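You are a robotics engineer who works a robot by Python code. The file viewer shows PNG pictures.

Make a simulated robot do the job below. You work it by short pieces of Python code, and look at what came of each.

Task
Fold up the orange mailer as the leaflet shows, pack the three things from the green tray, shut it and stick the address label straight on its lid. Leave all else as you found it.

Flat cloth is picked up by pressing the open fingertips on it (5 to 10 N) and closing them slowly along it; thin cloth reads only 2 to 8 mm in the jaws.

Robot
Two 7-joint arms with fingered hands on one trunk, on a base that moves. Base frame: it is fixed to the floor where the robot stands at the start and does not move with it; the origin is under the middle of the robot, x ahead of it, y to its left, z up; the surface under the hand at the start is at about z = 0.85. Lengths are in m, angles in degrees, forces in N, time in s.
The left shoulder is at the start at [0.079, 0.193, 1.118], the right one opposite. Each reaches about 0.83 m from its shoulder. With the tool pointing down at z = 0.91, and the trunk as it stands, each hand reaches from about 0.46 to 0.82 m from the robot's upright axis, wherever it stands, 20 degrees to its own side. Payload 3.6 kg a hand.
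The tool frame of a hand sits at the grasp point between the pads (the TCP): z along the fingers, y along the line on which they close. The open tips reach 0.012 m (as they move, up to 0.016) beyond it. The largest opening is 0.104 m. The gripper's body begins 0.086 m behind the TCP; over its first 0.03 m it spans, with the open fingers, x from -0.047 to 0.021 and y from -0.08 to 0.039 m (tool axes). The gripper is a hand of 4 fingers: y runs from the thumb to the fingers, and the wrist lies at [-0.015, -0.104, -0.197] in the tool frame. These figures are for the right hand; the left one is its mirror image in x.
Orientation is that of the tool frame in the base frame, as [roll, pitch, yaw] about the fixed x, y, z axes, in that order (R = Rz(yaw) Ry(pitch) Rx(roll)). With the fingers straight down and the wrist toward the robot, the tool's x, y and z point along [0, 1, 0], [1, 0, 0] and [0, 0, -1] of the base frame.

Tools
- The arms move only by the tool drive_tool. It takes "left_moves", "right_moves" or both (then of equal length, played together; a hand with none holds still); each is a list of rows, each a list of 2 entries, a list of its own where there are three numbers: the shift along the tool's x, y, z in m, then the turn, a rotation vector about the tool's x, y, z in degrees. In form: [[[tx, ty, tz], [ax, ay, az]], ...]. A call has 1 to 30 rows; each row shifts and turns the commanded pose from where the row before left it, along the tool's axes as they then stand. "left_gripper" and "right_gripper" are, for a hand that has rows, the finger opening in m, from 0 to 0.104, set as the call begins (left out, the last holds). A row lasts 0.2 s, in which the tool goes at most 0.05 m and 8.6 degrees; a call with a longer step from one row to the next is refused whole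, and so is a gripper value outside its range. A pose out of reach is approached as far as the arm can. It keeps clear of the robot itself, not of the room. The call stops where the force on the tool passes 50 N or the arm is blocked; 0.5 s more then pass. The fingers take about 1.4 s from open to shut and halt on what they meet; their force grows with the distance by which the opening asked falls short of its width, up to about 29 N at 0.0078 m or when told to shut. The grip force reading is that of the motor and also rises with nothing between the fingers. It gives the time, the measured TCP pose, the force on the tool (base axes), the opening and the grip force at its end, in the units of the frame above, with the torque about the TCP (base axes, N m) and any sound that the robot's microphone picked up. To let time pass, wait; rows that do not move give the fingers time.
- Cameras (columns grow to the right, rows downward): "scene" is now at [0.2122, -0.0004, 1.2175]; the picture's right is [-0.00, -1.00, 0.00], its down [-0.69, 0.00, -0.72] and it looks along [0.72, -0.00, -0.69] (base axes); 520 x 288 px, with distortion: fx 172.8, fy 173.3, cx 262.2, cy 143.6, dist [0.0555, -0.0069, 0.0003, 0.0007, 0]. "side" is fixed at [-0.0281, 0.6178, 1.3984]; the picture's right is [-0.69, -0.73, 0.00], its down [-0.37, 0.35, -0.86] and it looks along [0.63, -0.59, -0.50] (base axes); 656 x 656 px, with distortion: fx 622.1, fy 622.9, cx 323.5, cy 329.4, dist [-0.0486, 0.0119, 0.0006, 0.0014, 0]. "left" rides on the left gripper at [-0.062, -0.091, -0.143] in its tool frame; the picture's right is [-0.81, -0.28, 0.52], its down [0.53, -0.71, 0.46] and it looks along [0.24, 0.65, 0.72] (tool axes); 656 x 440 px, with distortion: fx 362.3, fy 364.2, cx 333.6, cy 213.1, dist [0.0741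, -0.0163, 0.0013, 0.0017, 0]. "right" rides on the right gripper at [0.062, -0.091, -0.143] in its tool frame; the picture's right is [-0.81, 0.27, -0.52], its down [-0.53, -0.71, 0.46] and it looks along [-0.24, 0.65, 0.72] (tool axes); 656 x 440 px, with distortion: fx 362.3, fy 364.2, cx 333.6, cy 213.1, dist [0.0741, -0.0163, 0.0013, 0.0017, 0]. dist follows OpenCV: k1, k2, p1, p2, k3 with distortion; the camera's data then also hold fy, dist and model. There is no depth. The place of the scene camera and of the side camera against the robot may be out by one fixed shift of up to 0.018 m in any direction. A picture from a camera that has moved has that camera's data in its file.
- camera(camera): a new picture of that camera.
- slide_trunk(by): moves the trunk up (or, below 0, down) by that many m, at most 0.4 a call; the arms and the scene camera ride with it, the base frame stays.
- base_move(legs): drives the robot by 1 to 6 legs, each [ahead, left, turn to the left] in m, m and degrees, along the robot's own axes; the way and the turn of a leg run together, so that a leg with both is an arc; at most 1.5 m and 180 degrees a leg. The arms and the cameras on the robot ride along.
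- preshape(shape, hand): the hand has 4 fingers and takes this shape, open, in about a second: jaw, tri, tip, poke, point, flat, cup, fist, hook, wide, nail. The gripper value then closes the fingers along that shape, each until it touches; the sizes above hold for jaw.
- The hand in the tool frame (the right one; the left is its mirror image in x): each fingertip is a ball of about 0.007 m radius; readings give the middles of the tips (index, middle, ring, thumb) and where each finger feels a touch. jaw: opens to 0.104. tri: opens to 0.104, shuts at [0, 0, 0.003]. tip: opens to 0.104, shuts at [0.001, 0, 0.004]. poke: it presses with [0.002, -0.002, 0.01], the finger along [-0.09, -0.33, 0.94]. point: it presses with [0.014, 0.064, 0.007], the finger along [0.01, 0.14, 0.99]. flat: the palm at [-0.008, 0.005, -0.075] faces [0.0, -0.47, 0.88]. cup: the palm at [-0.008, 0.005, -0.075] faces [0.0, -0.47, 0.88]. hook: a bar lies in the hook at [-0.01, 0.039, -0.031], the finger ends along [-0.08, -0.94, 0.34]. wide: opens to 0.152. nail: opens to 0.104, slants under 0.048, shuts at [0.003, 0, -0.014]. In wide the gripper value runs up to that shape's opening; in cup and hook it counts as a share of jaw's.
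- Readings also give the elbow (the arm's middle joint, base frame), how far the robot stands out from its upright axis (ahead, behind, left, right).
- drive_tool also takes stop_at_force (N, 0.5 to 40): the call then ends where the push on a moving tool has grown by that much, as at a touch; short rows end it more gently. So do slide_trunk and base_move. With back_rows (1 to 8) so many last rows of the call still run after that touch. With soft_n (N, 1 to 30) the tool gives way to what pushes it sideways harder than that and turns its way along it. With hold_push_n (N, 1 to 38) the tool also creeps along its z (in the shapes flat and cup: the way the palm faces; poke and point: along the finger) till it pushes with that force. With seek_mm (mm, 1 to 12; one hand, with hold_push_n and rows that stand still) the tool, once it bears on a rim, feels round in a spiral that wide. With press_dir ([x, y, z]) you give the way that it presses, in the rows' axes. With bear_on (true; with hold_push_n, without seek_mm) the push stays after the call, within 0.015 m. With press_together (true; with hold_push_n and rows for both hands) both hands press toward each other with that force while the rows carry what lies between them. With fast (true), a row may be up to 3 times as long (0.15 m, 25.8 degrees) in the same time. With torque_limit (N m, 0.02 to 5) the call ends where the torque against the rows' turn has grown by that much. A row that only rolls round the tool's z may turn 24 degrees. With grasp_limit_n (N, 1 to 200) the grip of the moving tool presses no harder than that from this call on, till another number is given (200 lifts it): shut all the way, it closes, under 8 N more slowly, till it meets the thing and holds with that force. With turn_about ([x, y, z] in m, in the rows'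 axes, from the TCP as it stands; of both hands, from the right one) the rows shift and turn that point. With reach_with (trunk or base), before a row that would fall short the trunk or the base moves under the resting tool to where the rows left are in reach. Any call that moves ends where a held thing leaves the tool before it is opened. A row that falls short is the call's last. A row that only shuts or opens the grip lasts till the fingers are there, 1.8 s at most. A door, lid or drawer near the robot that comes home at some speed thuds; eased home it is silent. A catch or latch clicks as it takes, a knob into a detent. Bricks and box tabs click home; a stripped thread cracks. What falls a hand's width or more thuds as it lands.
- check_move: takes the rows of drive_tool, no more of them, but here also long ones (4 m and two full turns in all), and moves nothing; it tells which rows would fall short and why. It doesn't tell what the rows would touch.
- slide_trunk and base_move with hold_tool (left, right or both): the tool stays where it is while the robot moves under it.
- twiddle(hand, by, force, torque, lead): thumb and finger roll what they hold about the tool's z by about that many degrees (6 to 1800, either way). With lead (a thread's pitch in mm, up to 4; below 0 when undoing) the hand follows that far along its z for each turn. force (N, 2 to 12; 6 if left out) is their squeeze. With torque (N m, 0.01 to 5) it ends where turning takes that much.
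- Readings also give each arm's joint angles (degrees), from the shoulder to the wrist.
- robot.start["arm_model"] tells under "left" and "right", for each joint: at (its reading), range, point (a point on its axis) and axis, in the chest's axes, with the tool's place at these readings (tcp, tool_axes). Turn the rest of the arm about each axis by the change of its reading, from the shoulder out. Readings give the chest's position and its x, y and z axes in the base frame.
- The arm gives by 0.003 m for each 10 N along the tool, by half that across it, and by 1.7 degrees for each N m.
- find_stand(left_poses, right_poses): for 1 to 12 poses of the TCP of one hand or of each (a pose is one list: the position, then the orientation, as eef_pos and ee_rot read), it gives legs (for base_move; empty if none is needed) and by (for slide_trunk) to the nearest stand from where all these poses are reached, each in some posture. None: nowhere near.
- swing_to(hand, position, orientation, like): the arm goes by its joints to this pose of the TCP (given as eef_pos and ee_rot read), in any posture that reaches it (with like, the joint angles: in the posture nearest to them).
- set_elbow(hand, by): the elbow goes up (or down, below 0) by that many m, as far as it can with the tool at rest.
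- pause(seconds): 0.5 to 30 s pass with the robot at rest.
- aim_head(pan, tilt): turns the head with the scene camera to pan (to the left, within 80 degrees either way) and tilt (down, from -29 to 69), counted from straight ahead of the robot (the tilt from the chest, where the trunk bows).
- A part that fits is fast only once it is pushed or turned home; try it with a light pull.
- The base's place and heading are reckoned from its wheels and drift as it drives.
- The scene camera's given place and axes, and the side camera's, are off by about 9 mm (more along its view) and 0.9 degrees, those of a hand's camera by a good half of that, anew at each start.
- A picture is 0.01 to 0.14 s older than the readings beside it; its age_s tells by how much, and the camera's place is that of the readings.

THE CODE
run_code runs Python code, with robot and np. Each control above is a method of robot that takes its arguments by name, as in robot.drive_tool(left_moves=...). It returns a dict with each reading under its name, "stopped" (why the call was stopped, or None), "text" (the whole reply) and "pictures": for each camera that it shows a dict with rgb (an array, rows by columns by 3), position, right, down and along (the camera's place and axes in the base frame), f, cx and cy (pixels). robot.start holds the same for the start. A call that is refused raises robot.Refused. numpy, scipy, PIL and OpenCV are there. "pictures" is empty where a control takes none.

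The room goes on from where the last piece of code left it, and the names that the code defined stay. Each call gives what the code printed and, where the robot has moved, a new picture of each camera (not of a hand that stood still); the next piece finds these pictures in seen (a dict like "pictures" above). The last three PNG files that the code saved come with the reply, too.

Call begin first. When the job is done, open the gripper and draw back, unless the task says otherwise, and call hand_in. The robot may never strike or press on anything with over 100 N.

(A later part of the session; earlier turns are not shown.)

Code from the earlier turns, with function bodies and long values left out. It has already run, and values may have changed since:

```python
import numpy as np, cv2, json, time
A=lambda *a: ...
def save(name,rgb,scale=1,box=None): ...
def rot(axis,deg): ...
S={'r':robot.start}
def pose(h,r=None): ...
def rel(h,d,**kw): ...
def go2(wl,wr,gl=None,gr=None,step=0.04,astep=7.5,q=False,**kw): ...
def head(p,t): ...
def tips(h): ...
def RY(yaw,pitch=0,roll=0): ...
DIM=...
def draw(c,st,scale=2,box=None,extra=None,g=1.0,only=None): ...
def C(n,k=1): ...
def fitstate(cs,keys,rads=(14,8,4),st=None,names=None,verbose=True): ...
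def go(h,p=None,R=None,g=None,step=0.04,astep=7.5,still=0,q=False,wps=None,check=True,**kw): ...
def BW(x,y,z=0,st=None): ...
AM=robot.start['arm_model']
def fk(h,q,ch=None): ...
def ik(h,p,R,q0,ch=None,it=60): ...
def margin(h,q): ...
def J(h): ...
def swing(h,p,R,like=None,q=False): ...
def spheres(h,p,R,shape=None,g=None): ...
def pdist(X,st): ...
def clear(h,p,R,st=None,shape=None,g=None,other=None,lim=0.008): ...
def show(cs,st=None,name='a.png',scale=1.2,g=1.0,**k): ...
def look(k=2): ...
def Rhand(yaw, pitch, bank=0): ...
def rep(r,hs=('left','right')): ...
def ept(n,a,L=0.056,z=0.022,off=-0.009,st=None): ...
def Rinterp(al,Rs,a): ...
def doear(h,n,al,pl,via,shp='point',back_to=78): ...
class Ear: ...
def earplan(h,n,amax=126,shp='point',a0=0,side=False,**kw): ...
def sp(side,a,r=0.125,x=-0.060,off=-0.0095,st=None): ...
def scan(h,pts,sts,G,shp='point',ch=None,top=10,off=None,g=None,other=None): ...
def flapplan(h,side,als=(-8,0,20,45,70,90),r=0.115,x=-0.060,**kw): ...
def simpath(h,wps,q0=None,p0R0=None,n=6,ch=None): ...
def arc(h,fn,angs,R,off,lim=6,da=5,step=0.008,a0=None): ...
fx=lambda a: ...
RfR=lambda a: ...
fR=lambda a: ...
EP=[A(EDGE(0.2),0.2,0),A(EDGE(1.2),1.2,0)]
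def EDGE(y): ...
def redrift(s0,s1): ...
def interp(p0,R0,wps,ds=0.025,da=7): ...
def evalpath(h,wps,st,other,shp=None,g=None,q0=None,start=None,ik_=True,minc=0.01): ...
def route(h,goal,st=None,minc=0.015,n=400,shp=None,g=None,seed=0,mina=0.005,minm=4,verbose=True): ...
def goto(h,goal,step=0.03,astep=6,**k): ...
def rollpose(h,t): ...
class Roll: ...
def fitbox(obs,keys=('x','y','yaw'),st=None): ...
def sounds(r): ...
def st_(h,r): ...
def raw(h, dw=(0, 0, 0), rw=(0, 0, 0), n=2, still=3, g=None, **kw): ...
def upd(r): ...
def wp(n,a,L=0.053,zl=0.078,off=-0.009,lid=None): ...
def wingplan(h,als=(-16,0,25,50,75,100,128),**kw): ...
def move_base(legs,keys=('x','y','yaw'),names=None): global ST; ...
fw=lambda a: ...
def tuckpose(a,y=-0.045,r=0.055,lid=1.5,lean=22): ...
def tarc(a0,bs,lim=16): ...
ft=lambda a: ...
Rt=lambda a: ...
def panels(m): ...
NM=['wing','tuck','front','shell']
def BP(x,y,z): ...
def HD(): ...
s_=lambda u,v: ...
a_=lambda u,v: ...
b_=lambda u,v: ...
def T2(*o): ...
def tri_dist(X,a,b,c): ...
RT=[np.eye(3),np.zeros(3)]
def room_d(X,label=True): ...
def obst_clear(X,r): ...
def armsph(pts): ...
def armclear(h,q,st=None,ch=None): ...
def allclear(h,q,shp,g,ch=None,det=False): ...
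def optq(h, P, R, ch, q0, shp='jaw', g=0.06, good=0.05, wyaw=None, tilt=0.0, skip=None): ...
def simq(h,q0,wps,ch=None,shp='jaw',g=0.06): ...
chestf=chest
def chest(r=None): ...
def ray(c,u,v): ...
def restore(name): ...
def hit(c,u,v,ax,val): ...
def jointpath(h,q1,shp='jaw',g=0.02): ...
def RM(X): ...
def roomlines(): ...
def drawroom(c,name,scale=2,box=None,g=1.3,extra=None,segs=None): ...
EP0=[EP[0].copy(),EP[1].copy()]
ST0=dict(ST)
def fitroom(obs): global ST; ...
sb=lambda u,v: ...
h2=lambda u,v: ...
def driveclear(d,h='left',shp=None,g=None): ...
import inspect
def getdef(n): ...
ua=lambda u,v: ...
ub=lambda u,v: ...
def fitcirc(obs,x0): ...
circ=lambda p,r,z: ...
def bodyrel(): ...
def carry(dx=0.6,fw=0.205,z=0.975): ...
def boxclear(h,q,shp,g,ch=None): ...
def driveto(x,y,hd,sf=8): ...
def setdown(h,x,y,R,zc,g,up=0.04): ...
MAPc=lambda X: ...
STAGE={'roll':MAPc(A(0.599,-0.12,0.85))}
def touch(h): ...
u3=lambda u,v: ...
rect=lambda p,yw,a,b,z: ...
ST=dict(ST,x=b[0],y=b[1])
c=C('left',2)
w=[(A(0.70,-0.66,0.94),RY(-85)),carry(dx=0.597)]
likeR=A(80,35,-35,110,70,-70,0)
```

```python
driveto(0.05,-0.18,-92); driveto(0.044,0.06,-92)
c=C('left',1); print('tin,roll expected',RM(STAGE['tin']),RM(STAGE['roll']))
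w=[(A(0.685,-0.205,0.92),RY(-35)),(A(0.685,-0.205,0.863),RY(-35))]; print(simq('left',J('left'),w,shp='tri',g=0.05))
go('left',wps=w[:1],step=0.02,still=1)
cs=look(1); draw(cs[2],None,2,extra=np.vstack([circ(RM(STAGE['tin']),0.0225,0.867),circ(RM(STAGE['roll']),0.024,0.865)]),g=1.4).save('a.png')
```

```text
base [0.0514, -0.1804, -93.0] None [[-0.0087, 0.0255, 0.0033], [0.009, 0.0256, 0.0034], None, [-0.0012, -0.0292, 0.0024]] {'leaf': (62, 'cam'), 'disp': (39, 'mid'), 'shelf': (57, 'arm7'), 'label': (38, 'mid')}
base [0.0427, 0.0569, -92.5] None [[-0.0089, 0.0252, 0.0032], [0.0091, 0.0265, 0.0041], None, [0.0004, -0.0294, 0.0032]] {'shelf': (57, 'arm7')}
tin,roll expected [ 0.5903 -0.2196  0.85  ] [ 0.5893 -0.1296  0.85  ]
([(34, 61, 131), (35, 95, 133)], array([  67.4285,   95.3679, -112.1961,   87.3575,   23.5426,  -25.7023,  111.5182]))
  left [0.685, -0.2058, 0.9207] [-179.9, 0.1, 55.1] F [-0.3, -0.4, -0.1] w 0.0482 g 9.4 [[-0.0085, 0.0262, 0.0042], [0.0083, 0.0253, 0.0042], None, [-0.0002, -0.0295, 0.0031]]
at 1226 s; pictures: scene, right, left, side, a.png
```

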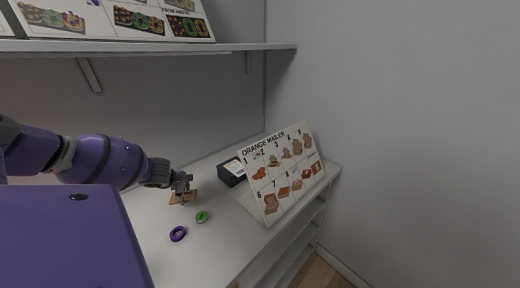

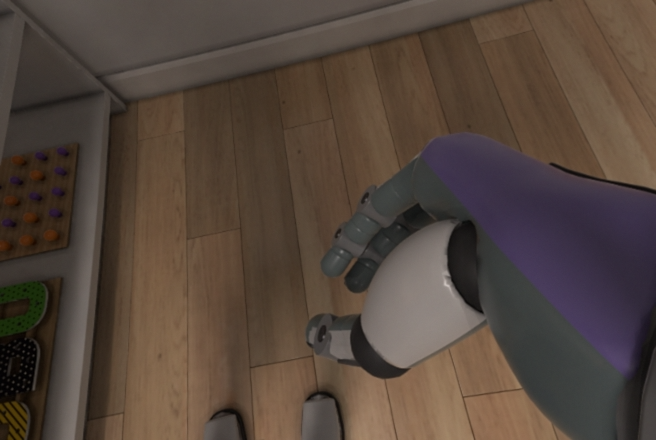

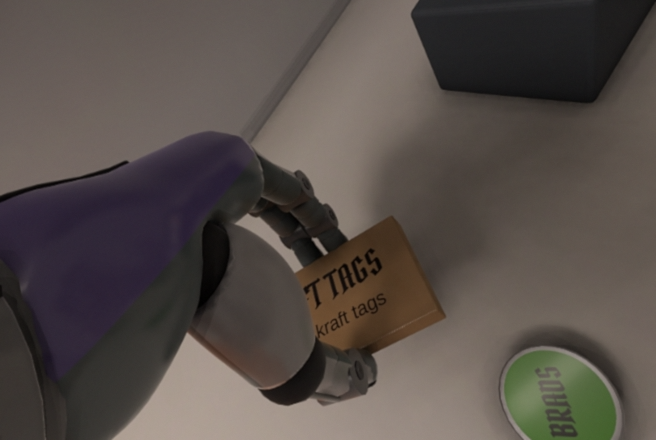

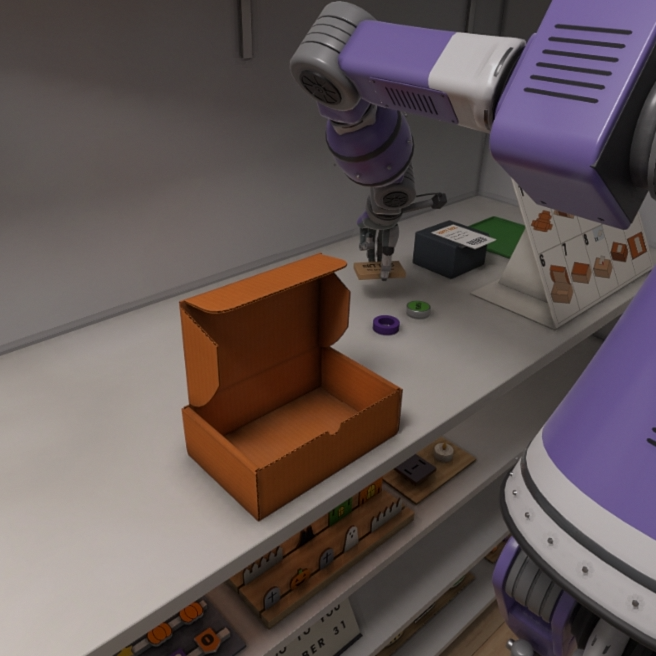

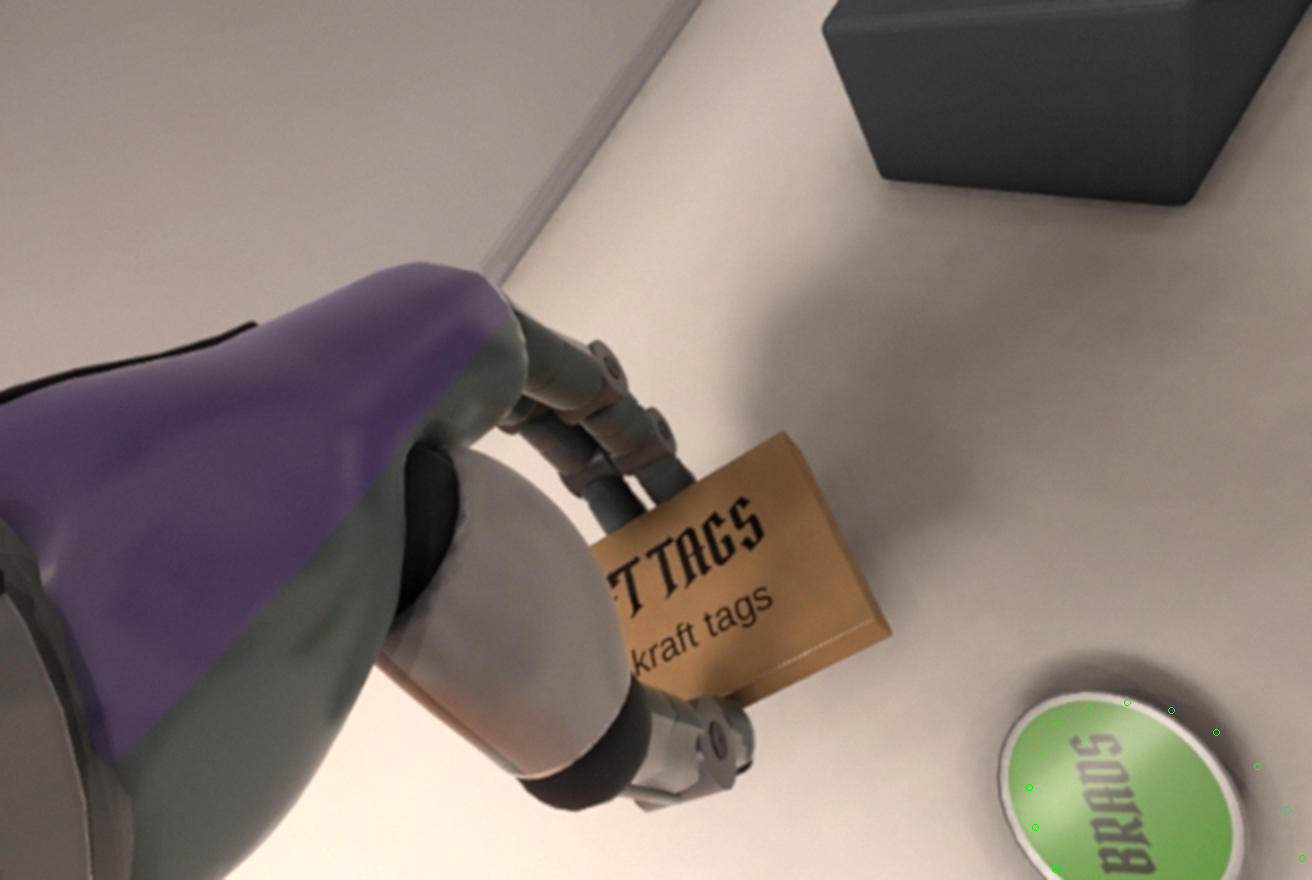

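```python
setdown('left',0.692,-0.205,RY(-35),0.8635,0.074,up=0.05)
STAGE['tags']=MAPc(A(0.692,-0.205,0.85))
print(J('left'))
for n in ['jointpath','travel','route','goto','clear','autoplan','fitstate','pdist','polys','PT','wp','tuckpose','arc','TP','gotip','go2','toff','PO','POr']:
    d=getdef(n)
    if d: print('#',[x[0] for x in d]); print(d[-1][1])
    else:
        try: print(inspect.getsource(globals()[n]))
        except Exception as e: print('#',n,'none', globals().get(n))
```

```text
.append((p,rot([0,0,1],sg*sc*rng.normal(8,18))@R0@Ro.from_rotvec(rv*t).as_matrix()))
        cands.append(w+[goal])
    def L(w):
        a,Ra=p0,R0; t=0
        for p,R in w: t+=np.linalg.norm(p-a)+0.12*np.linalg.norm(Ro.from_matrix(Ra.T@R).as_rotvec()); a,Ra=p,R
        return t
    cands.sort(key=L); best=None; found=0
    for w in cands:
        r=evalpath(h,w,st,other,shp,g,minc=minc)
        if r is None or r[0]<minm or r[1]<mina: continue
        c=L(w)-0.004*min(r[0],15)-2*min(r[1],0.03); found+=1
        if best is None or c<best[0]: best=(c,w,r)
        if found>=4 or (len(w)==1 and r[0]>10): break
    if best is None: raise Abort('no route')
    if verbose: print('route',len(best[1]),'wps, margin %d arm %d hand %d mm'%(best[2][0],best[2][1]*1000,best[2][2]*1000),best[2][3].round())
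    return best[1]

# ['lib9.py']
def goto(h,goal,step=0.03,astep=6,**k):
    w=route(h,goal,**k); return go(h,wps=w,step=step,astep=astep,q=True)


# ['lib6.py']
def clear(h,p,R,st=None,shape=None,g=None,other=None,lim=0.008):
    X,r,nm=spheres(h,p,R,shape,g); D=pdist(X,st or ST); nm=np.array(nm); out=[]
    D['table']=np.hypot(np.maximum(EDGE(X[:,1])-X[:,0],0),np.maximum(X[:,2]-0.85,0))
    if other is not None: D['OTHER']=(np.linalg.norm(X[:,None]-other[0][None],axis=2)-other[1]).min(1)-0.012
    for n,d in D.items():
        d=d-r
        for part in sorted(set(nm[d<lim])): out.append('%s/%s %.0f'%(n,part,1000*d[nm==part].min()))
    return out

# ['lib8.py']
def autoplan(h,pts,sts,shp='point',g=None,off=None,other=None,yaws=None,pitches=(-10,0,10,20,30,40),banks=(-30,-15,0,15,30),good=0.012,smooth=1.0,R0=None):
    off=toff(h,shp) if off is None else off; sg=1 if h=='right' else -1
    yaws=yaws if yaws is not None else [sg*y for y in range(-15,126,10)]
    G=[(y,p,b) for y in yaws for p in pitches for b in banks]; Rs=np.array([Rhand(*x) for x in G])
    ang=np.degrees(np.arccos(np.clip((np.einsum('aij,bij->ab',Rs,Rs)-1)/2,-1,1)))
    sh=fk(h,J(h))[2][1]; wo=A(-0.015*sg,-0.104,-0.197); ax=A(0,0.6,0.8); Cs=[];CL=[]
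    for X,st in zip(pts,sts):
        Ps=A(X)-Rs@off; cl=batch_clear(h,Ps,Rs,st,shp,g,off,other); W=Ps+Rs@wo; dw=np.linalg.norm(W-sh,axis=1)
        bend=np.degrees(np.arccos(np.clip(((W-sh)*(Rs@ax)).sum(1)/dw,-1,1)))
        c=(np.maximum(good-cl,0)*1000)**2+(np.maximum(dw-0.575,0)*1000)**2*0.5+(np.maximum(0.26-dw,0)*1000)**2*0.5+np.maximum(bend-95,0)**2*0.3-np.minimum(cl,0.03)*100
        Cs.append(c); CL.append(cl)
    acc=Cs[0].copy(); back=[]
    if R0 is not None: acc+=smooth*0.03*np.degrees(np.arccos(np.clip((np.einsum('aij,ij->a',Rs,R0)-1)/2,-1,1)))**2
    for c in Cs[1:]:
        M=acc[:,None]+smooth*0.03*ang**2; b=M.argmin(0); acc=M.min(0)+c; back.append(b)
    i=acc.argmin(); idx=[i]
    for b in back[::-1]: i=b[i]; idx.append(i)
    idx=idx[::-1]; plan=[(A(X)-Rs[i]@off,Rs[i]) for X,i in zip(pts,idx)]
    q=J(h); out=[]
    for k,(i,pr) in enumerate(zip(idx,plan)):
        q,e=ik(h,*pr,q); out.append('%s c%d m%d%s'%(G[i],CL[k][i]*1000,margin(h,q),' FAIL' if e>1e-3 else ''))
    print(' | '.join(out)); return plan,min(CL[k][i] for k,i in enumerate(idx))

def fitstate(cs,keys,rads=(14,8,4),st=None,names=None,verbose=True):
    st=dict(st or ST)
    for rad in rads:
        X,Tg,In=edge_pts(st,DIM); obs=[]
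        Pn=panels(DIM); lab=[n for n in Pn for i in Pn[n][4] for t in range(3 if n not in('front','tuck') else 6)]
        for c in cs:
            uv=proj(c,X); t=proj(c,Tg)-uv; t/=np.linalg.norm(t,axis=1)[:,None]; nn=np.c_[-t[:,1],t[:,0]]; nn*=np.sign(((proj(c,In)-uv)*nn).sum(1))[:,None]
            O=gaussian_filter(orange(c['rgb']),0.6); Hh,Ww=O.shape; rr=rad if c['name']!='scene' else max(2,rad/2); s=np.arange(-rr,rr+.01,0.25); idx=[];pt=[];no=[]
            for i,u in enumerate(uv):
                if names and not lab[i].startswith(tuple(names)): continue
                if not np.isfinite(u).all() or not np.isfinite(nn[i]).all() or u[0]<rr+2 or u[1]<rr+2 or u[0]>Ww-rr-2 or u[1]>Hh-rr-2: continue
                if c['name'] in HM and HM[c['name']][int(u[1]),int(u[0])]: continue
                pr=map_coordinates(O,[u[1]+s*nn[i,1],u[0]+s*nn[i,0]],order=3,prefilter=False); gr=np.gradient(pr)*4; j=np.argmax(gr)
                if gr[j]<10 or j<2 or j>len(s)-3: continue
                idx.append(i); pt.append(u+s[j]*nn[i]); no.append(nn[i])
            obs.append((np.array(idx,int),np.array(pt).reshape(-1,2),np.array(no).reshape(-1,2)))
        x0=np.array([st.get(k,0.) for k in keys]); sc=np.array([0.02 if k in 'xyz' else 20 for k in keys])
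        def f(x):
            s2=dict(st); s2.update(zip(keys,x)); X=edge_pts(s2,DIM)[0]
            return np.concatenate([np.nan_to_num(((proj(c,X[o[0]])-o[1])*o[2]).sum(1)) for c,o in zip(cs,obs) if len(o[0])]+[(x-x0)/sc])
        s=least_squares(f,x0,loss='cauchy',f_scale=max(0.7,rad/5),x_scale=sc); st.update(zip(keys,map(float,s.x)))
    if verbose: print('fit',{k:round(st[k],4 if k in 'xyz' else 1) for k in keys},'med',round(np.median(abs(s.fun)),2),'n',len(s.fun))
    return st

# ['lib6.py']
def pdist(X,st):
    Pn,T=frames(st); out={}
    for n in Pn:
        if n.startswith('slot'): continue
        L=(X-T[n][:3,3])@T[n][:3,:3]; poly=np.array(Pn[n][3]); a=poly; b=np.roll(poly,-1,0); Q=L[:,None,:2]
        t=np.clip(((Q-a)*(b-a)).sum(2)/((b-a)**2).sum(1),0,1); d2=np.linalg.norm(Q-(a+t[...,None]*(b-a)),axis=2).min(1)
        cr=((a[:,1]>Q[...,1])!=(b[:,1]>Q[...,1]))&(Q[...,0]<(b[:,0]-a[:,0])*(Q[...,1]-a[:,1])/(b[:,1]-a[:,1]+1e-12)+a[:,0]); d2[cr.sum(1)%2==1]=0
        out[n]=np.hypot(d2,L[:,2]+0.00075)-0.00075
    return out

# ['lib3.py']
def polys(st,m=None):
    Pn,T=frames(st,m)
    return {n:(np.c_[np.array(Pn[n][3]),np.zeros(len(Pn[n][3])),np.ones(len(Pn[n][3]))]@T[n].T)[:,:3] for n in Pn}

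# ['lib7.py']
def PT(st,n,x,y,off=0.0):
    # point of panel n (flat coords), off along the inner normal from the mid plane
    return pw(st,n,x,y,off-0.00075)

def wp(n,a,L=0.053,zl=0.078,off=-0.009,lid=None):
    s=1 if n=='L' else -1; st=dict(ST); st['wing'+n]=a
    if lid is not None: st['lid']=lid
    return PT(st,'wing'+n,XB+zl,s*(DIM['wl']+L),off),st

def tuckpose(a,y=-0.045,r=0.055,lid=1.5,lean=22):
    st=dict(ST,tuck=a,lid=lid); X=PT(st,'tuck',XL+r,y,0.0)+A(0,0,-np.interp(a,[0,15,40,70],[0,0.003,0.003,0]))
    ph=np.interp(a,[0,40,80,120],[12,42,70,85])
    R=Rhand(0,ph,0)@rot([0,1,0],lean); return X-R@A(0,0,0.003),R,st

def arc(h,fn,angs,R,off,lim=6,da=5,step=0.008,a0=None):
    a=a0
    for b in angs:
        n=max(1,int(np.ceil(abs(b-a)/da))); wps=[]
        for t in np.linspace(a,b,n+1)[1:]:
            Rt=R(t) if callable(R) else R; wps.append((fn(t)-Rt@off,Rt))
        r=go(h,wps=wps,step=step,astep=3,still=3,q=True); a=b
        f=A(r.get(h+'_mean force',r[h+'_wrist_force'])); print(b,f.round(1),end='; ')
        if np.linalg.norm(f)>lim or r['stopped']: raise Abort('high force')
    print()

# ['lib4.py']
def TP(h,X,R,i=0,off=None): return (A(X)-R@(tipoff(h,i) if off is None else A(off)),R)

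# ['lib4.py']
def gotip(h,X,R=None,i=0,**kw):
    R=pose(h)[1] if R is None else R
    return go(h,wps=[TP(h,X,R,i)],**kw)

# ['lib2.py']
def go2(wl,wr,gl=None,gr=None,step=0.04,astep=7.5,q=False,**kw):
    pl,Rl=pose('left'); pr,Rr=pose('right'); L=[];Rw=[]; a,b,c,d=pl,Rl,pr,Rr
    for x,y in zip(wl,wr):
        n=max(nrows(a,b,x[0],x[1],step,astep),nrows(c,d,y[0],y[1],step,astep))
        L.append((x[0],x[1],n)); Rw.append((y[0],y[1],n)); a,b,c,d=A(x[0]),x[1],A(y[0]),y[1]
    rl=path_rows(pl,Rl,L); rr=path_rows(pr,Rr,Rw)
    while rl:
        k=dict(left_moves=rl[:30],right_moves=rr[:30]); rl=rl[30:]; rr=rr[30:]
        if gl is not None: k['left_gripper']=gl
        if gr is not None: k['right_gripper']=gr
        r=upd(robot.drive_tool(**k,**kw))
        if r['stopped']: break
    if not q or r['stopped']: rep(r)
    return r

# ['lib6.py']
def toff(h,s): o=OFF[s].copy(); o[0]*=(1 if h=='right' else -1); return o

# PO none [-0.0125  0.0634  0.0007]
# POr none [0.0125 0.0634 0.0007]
at 1233 s; pictures: scene, left, side
```

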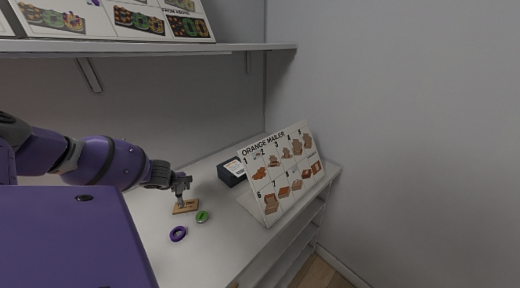

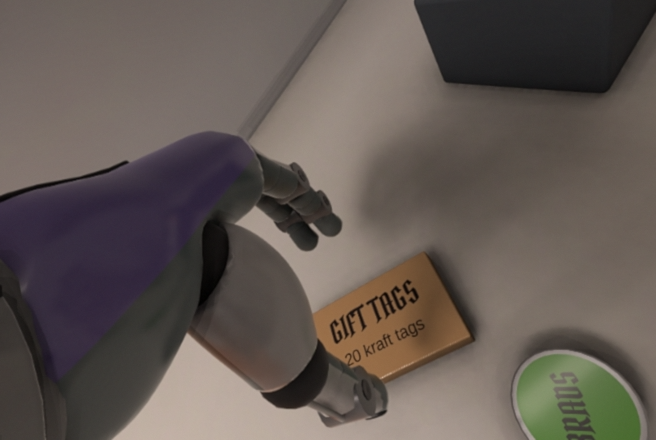

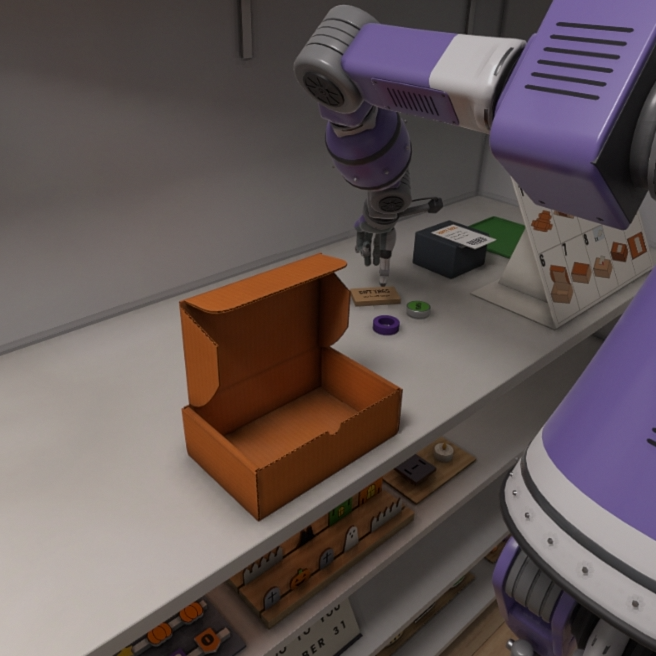

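```python
go('left',wps=[(A(0.67,-0.19,0.96),RY(-70)),carry(dx=0.59,z=0.985)],step=0.025,g=0.03,q=True); print(J('left'),pose('left')[0])
pc,Rc=chest()
print([(boxclear('left',J('left'),'tri',0.03,(pc+A(-s,0,0),Rc)),round(1000*allclear('left',J('left'),'tri',0.03,(pc+A(-s,0,0),Rc)).min())) for s in np.linspace(0,0.35,8)])
print({k:v for k,v in S['r'].items() if 'stand' in k or 'out' in k})
driveto(-0.29,0.06,-92)
d=getdef('jointpath'); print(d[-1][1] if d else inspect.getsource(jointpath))
```

```text
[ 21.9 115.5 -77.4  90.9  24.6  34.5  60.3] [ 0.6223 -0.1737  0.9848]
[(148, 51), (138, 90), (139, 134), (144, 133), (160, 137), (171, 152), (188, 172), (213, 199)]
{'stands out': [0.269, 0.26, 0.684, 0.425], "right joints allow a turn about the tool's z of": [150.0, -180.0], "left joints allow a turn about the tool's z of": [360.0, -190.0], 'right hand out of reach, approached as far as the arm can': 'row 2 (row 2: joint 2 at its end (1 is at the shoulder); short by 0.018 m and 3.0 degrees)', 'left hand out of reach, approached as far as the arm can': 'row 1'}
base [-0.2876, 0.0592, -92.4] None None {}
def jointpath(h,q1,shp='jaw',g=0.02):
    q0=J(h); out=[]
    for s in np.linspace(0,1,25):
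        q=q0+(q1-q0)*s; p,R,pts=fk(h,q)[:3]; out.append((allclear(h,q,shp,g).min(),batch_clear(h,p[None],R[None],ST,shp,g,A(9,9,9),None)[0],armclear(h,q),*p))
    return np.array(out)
at 1243 s; pictures: scene, right, left, side
```

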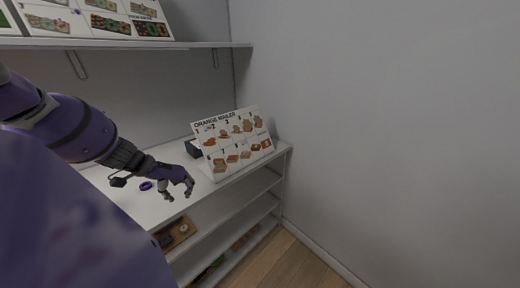

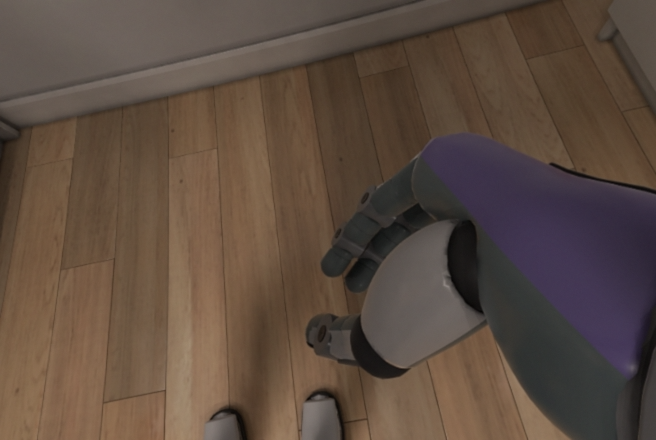

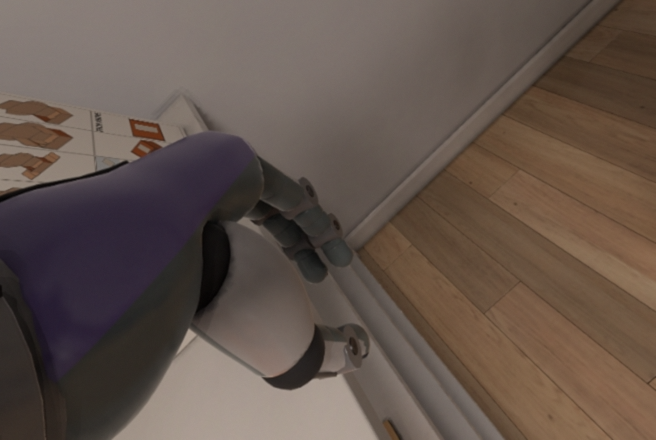

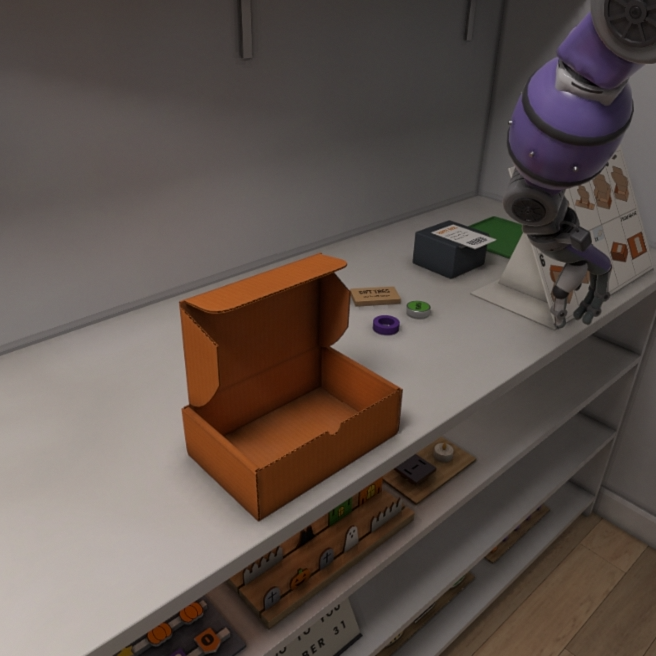

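```python
b,Rb=bodyrel(); hd=S['r']['robot x, y, heading'][2]
tg={}
for h,sg in (('left',1),('right',-1)):
    p=b+Rb@A(0.47,sg*0.24,1.16); R=RY(hd-sg*15,10)
    q1,e=ik(h,p,R,A(60,35,-35,100,70,-70,0),it=200); o=jointpath(h,q1); print(h,q1.round(),e,o[:,:3].min(0).round(3),o[:,3:].min(0).round(2),o[:,3:].max(0).round(2)); tg[h]=(p,R,q1)
```

```text
left [ 54.  60. -25. 122.  58. -79.  29.] 2.7653074393321686e-06 [0.154 0.125 0.202] [-0.07 -0.45  0.96] [ 0.29 -0.17  1.16]
right [ 54.  60. -25. 122.  59. -79.  28.] 2.5955854590487227e-06 [0.473 0.838 0.576] [-0.55 -0.41  0.64] [-0.51 -0.1   1.16]
at 1243 s; pictures: none, as the robot has not moved
```

```python
for h in ('left','right'): swing(h,*tg[h])
head(0,30)
r=upd(robot.base_move(legs=[[0,0,91.5]],stop_at_force=10)); print(r['robot x, y, heading'],r['stopped'])
r=upd(robot.slide_trunk(by=1.127-chest()[0][2])); print(r['stopped'],chest()[0],pose('left')[0],pose('right')[0],J('left'),J('right'))
cs=look(2); drawroom(cs[0],'a.png',scale=2.5); show(cs,ST,'b.png',scale=1.0)
```

```text
left [-0.0676, -0.4205, 1.159] [170.0, 0.2, -17.3] F [-0.3, 0.1, -0.2] w 0.0302 g 0.1 
   J [ 53.2  59.7 -24.7 122.2  58.3 -78.6  28.5] elbow [0.1608, -0.1106, 1.1963]
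  right [-0.5482, -0.4008, 1.1609] [169.9, 0.1, 12.5] F [0.9, 0.3, -0.1] w 0.0204 g 0.0 
   J [ 53.2  59.4 -24.5 122.1  58.1 -78.9  28. ] elbow [-0.748, -0.0717, 1.1946]
[-0.2872, 0.0565, -2.9] None
None [-0.2244  0.056   1.1247] [0.1936 0.2766 0.9832] [ 0.1724 -0.203   0.9838] [ 62.6  66.4 -11.  135.3  62.7 -80.8  34.1] [ 62.8  66.1 -11.  135.2  62.6 -81.2  33.6]
at 1266 s; pictures: scene, right, left, side, a.png, b.png
```

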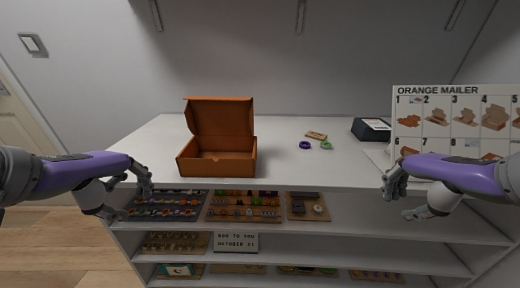

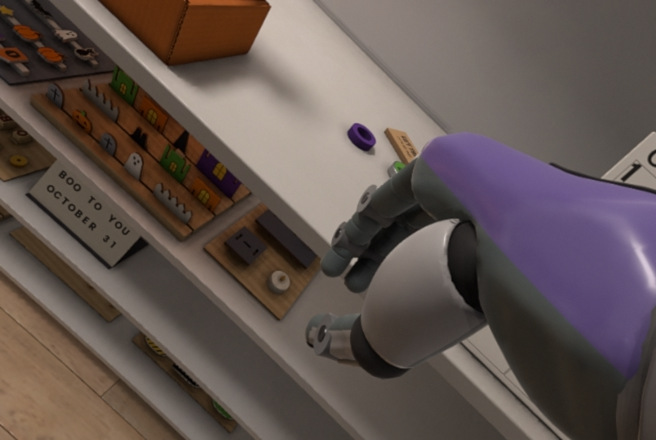

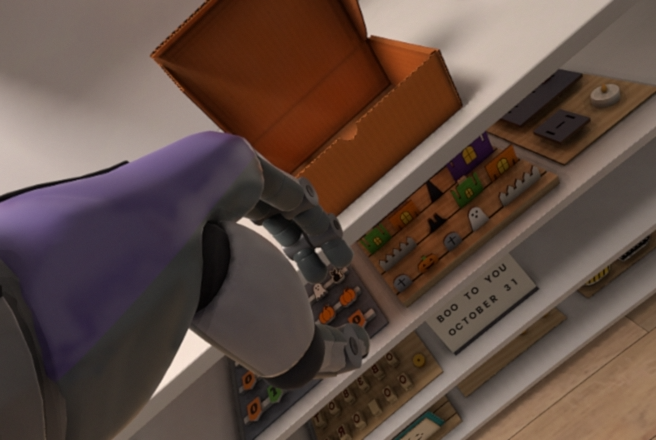

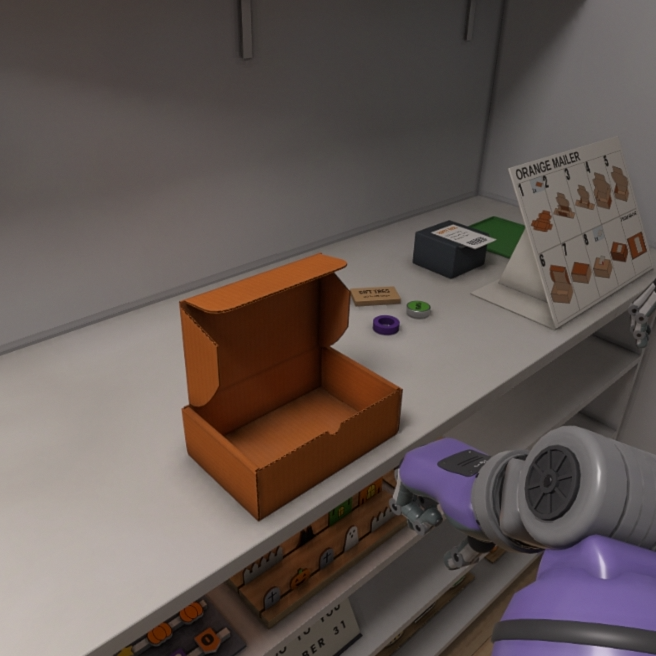

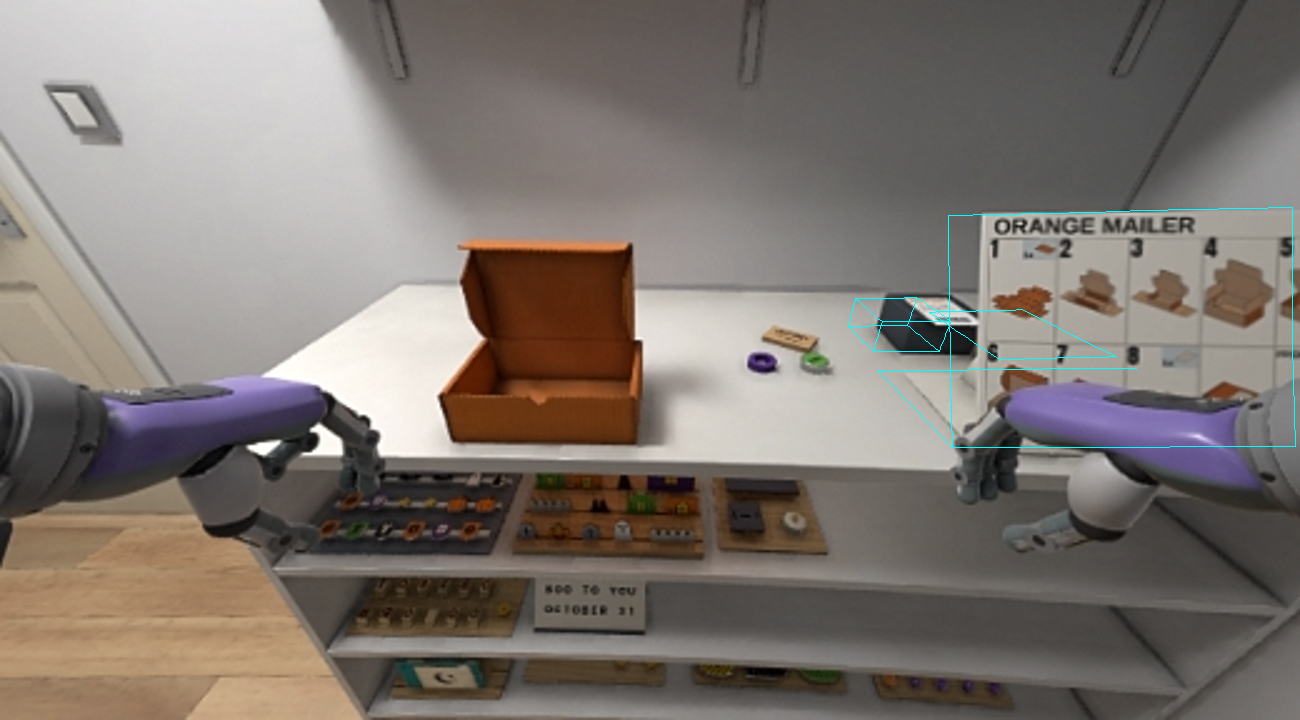

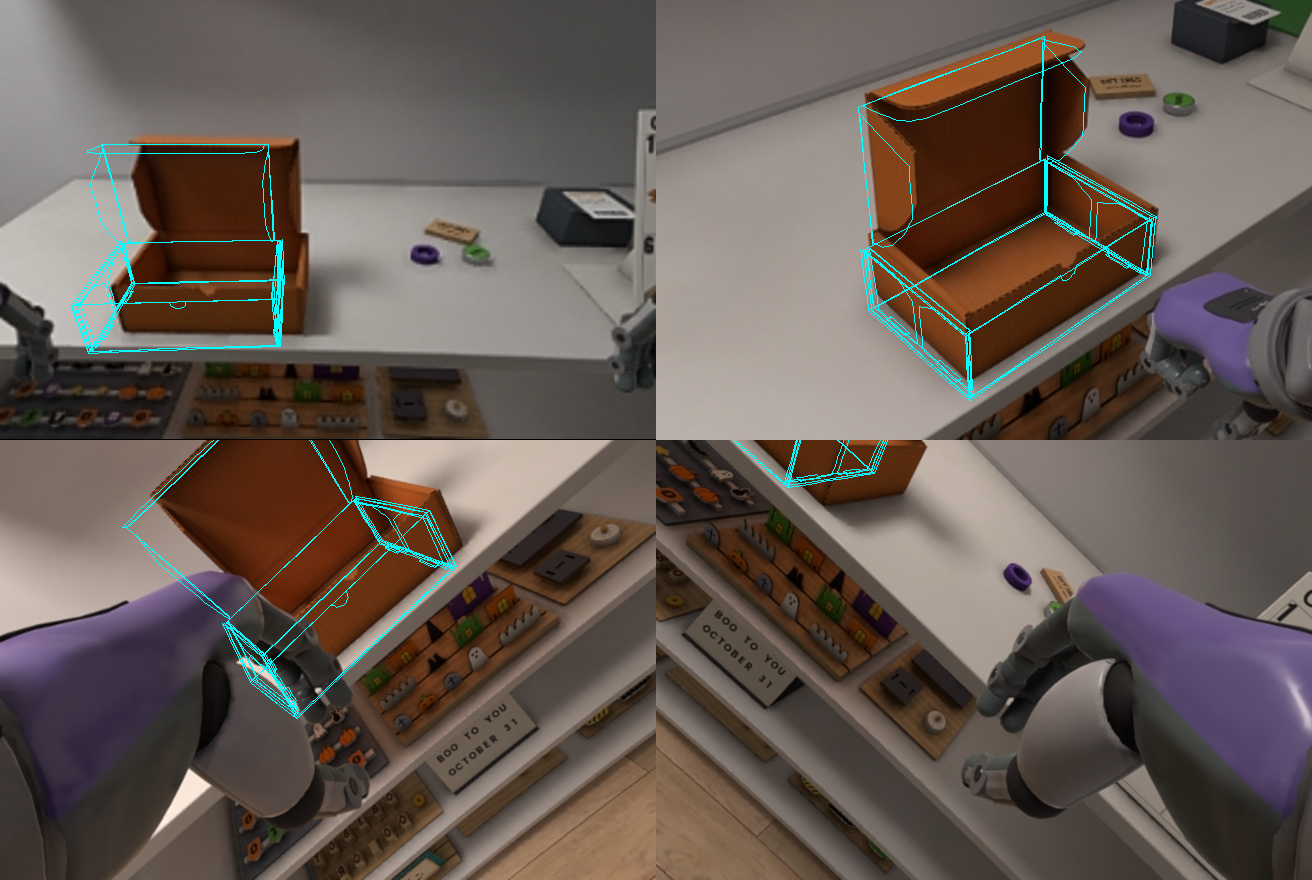

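```python
go2([(A(0.2,0.33,1.0),RY(-25,20))],[(A(0.22,-0.05,1.0),RY(30,20))],q=True)
cs=look(2)
s1=fitstate([cs[0],cs[2],cs[3]],['x','y','yaw'],st=dict(ST,x=0.485,y=0.165,yaw=-3),names=NM,rads=(20,12,6,3))
s0=fitstate([cs[1]],['x','y','yaw'],st=dict(ST,x=ST0['x'],y=ST0['y'],yaw=ST0['yaw']),names=NM,rads=(8,4,3))
show([cs[0],cs[2],cs[3]],s1,'b.png',scale=1.0); print({k:round(v,3) for k,v in s1.items()})
```

```text
fit {'x': 0.4876, 'y': 0.1715, 'yaw': -4.9} med 0.43 n 83
fit {'x': 0.4712, 'y': 0.1907, 'yaw': -1.5} med 0.24 n 41
{'x': 0.488, 'y': 0.172, 'z': 0.852, 'yaw': -4.923, 'front': 90, 'back': 90, 'lid': 1.342, 'tuck': 81.104, 'feL': 90, 'feR': 90, 'beL': 90, 'beR': 90, 'sideL': 90, 'sideR': 90, 'inL': 90, 'inR': 90, 'wingL': 92.77, 'wingR': 93.899, 'stripL': 90, 'stripR': 90, 'shellF': 90, 'shellL': 90, 'shellR': 90}
at 1268 s; pictures: scene, right, left, side, b.png
```

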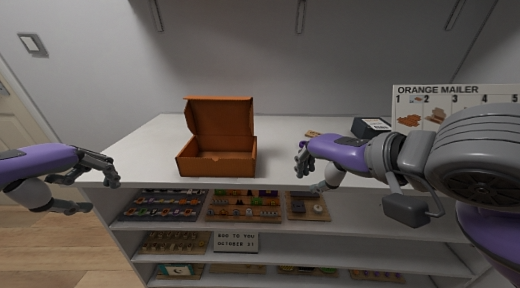

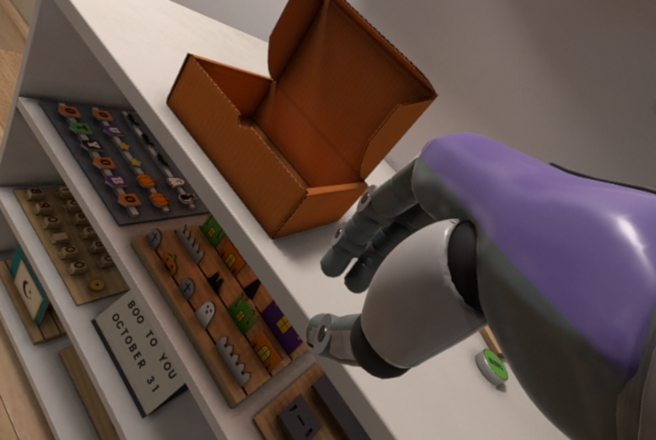

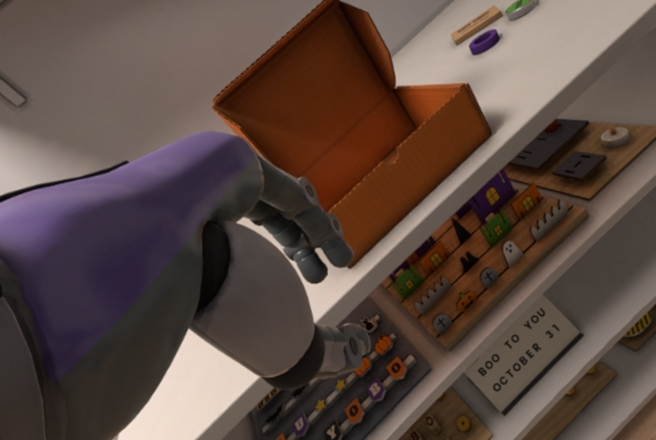

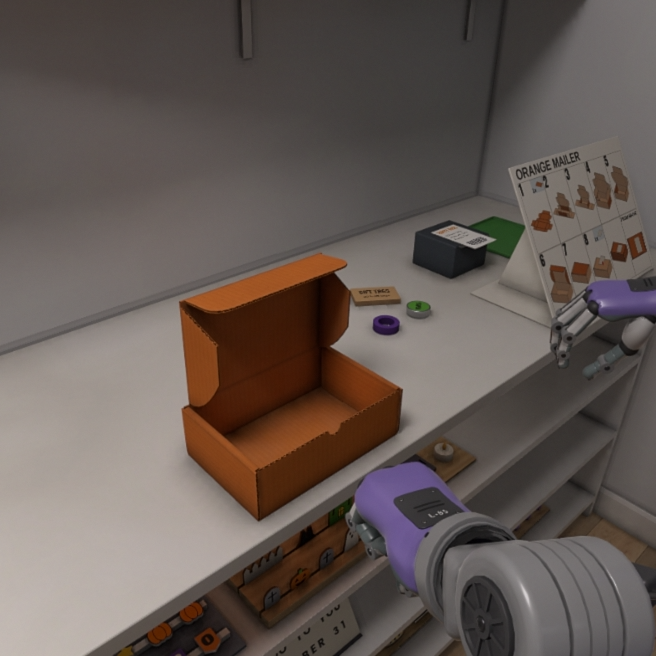

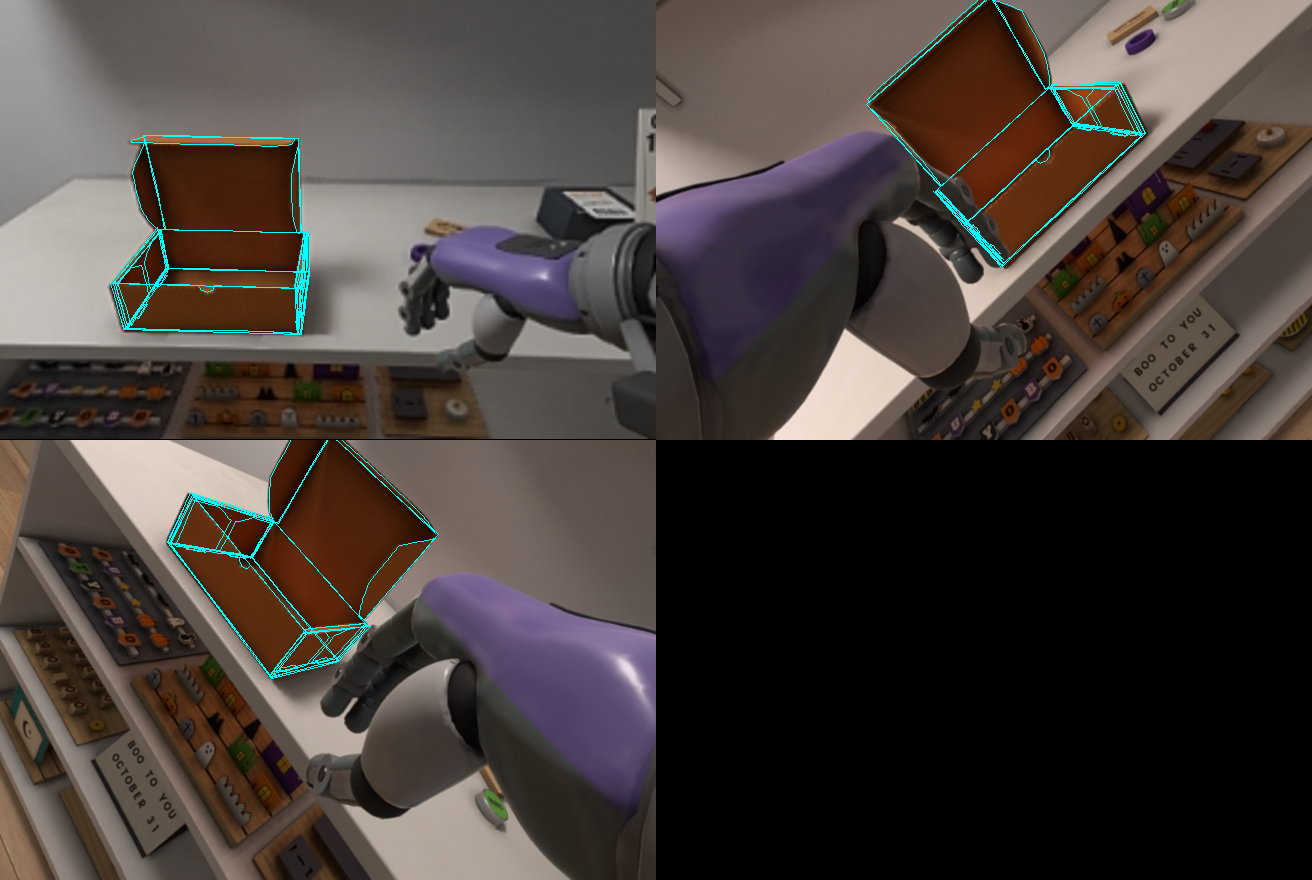

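```python
def applydrift(s0,s1):
    redrift(s0,s1)
    Rz=rot([0,0,1],s1['yaw']-s0['yaw']); t=A(s1['x'],s1['y'],0)-Rz@A(s0['x'],s0['y'],0)
    RT[0]=Rz@RT[0]; RT[1]=Rz@RT[1]+t; EP[0]=RM(EP0[0]); EP[1]=RM(EP0[1])
RT[0]=np.eye(3); RT[1]=np.zeros(3); applydrift(dict(s0,x=ST0['x'],y=ST0['y']) if False else s0,s1); ST=s1
def rereg(guess=None,names=None,rads=(14,8,4,3),show_=False):
    global ST
    cs=look(2); names=names or NM
    s0=fitstate([cs[1]],['x','y','yaw'],st=ST,names=names,rads=(6,3))
    s1=fitstate([cs[0],cs[2],cs[3]],['x','y','yaw'],st=guess or ST,names=names,rads=rads)
    applydrift(s0,s1); ST=s1; return look(1)
for k in STAGE: print(k,RM(STAGE[k]).round(3))
print(BW(0,0,0), ST['z'])
for nm_,x,y,g in (('tags',0.005,0.045,0.066),('roll',0.02,-0.035,0.056),('tin',-0.015,-0.065,0.054),('tin',-0.005,-0.065,0.054),('roll',0.015,-0.03,0.056)):
    for yw in (0,15,30):
        R=Rhand(yw,0); p=BW(x,y,0.0135); print(nm_,x,y,yw,clear('right',p,R,shape='tri',g=g,lim=0.014)[:8] and [c for c in clear('right',p,R,shape='tri',g=g,lim=0.014) if not c.startswith(('floor','bottom','table','base'))])
```

```text
drift 0.0164 -0.0192 -3.4
roll [ 0.591 -0.178  0.85 ]
tin [ 0.584 -0.268  0.85 ]
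tags [ 0.686 -0.262  0.85 ]
[0.4876 0.1715 0.8515] 0.8515
tags 0.005 0.045 0 []
tags 0.005 0.045 15 []
tags 0.005 0.045 30 ['back/ring 13']
roll 0.02 -0.035 0 ['back/index 14', 'back/mid 5', 'back/ring 10', 'lid/mid 10', 'lid/ring 14']
roll 0.02 -0.035 15 ['back/mid 4', 'back/ring 4', 'lid/mid 9', 'lid/palm 10', 'lid/ring 8']
roll 0.02 -0.035 30 ['back/mid 5', 'back/ring 1', 'lid/mid 10', 'lid/palm 5', 'lid/ring 4', 'wingR/palm 8', 'wingR/wrist 0']
tin -0.015 -0.065 0 ['stripR/palm 12', 'stripR/ring 12', 'inR/palm 12', 'inR/ring 12', 'wingR/palm 10']
tin -0.015 -0.065 15 ['wingR/palm 9']
tin -0.015 -0.065 30 ['wingR/palm 9']
tin -0.005 -0.065 0 ['stripR/palm 12', 'stripR/ring 12', 'inR/palm 12', 'inR/ring 12', 'wingR/palm 4', 'wingR/ring 9']
tin -0.005 -0.065 15 ['wingR/palm 4']
tin -0.005 -0.065 30 ['wingR/palm 2']
roll 0.015 -0.03 0 ['back/mid 10']
roll 0.015 -0.03 15 ['back/mid 9', 'back/ring 9', 'lid/mid 13', 'lid/ring 13']
roll 0.015 -0.03 30 ['back/mid 10', 'back/ring 6', 'lid/palm 10', 'lid/ring 9', 'wingR/wrist 7']
at 1268 s; pictures: none, as the robot has not moved
```

```python
PLACE={'tin':(-0.02,-0.066,15),'roll':(0.013,-0.028,0),'tags':(0.002,0.046,0)}
def intobox(nm_):
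    x,y,yw=PLACE[nm_]; R=Rhand(yw,0)
    return [(BW(-0.13,-0.19,0.125),Rhand(10,0)),(BW(-0.12,y,0.125),R),(BW(-0.04,y,0.112),R),(BW(min(x,-0.012),y,0.09),R),(BW(x,y,0.05),R),(BW(x,y,0.02),R)]
def simfull(h,q0,wps,ch,shp,g):
    q=A(q0); p0,R0=fk(h,q,ch)[:2]; out=[]
    for w in wps:
        Ps,Rs=interp(p0,R0,[w],ds=0.015); m=99; ca=9; cb=999
        for p,R in zip(Ps,Rs):
            q,e=ik(h,p,R,q,ch=ch); m=min(m,margin(h,q) if e<1e-3 else -99); ca=min(ca,allclear(h,q,shp,g,ch).min())
            pp,RR,pts=fk(h,q,ch)[:3]; Xa,ra=armsph(pts); Xh,rh,nm=spheres(h,pp,RR,shp,g); X=np.vstack([Xa,Xh]); r=np.r_[ra,rh]; D=pdist(X,ST)
            for k,v in D.items():
                if k==list(D)[0]: continue
                j=(v-r).argmin()
                if 1000*(v-r)[j]<cb: cb=round(1000*(v-r)[j]); who=k+'/'+(['arm%d'%i for i in range(len(ra))]+list(nm))[j]
        out.append((round(m),round(ca*1000),cb,who)); p0,R0=w
    return out,q
print(list(pdist(np.zeros((1,3)),ST))[:3])
for bx,by in ((0.0,0.10),(-0.03,0.10)):
  ch0=chestf(bx,by,-5,1.127)
  for nm_,yw in (('tin',0),('roll',0),('tags',-39)):
    p=RM(STAGE[nm_])+A(0,0,0.0135); q,e=ik('right',p,RY(yw),A(80,35,-35,110,70,-70,0),ch=ch0,it=200)
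    o,q=simfull('right',q,[(p+A(0,0,0.06),RY(yw))]+intobox(nm_),ch0,'tri',0.06); print(bx,nm_,round(e,4),o,q.round())
```

```text
['floor', 'front', 'back']
0.0 tin 0.0 [(34, 43, 237, 'wingR/cam'), (-99, 64, 73, 'shellR/itip'), (-99, 130, 37, 'shellF/mid'), (4, 166, 8, 'wingR/palm'), (16, 161, -3, 'wingR/palm'), (19, 154, -2, 'wingR/palm'), (22, 150, 1, 'wingR/palm')] [104.  22. -82. 119.  40. -91.  77.]
0.0 roll 0.0 [(28, 90, 148, 'wingR/cam'), (-99, 103, 73, 'shellR/itip'), (-99, 133, 37, 'shellF/mid'), (3, 222, 26, 'shellF/thtip'), (13, 215, 19, 'front/thtip'), (18, 209, 11, 'lid/mid'), (22, 206, 11, 'back/mid')] [116.  10. -93. 105.  47. -91.  95.]
0.0 tags 0.0 [(28, 98, 193, 'lid/cam'), (-99, 100, 73, 'shellR/itip'), (-99, 132, 37, 'shellF/mid'), (3, 287, 26, 'shellF/thtip'), (13, 281, 19, 'front/thtip'), (18, 276, 22, 'lid/mid'), (19, 273, 22, 'back/mid')] [116.  -4. -93.  93.  48. -92.  97.]
-0.03 tin 0.0 [(35, 47, 237, 'wingR/cam'), (-99, 68, 67, 'shellR/itip'), (-99, 146, 37, 'shellF/mid'), (4, 181, 8, 'wingR/palm'), (16, 176, -3, 'wingR/palm'), (19, 170, -2, 'wingR/palm'), (23, 166, 1, 'wingR/palm')] [100.  20. -77. 113.  38. -91.  69.]
-0.03 roll 0.0 [(31, 99, 148, 'wingR/cam'), (-99, 112, 67, 'shellR/itip'), (-99, 148, 37, 'shellF/mid'), (3, 231, 26, 'shellF/thtip'), (14, 226, 19, 'front/thtip'), (18, 221, 11, 'lid/mid'), (24, 218, 11, 'back/mid')] [113.   9. -89.  98.  44. -90.  88.]
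-0.03 tags 0.0 [(36, 113, 193, 'lid/cam'), (-99, 114, 67, 'shellR/itip'), (-99, 148, 37, 'shellF/mid'), (3, 295, 26, 'shellF/thtip'), (14, 291, 19, 'front/thtip'), (19, 286, 22, 'lid/mid'), (19, 283, 22, 'back/mid')] [113.  -4. -90.  86.  44. -90.  90.]
at 1268 s; pictures: none, as the robot has not moved
```

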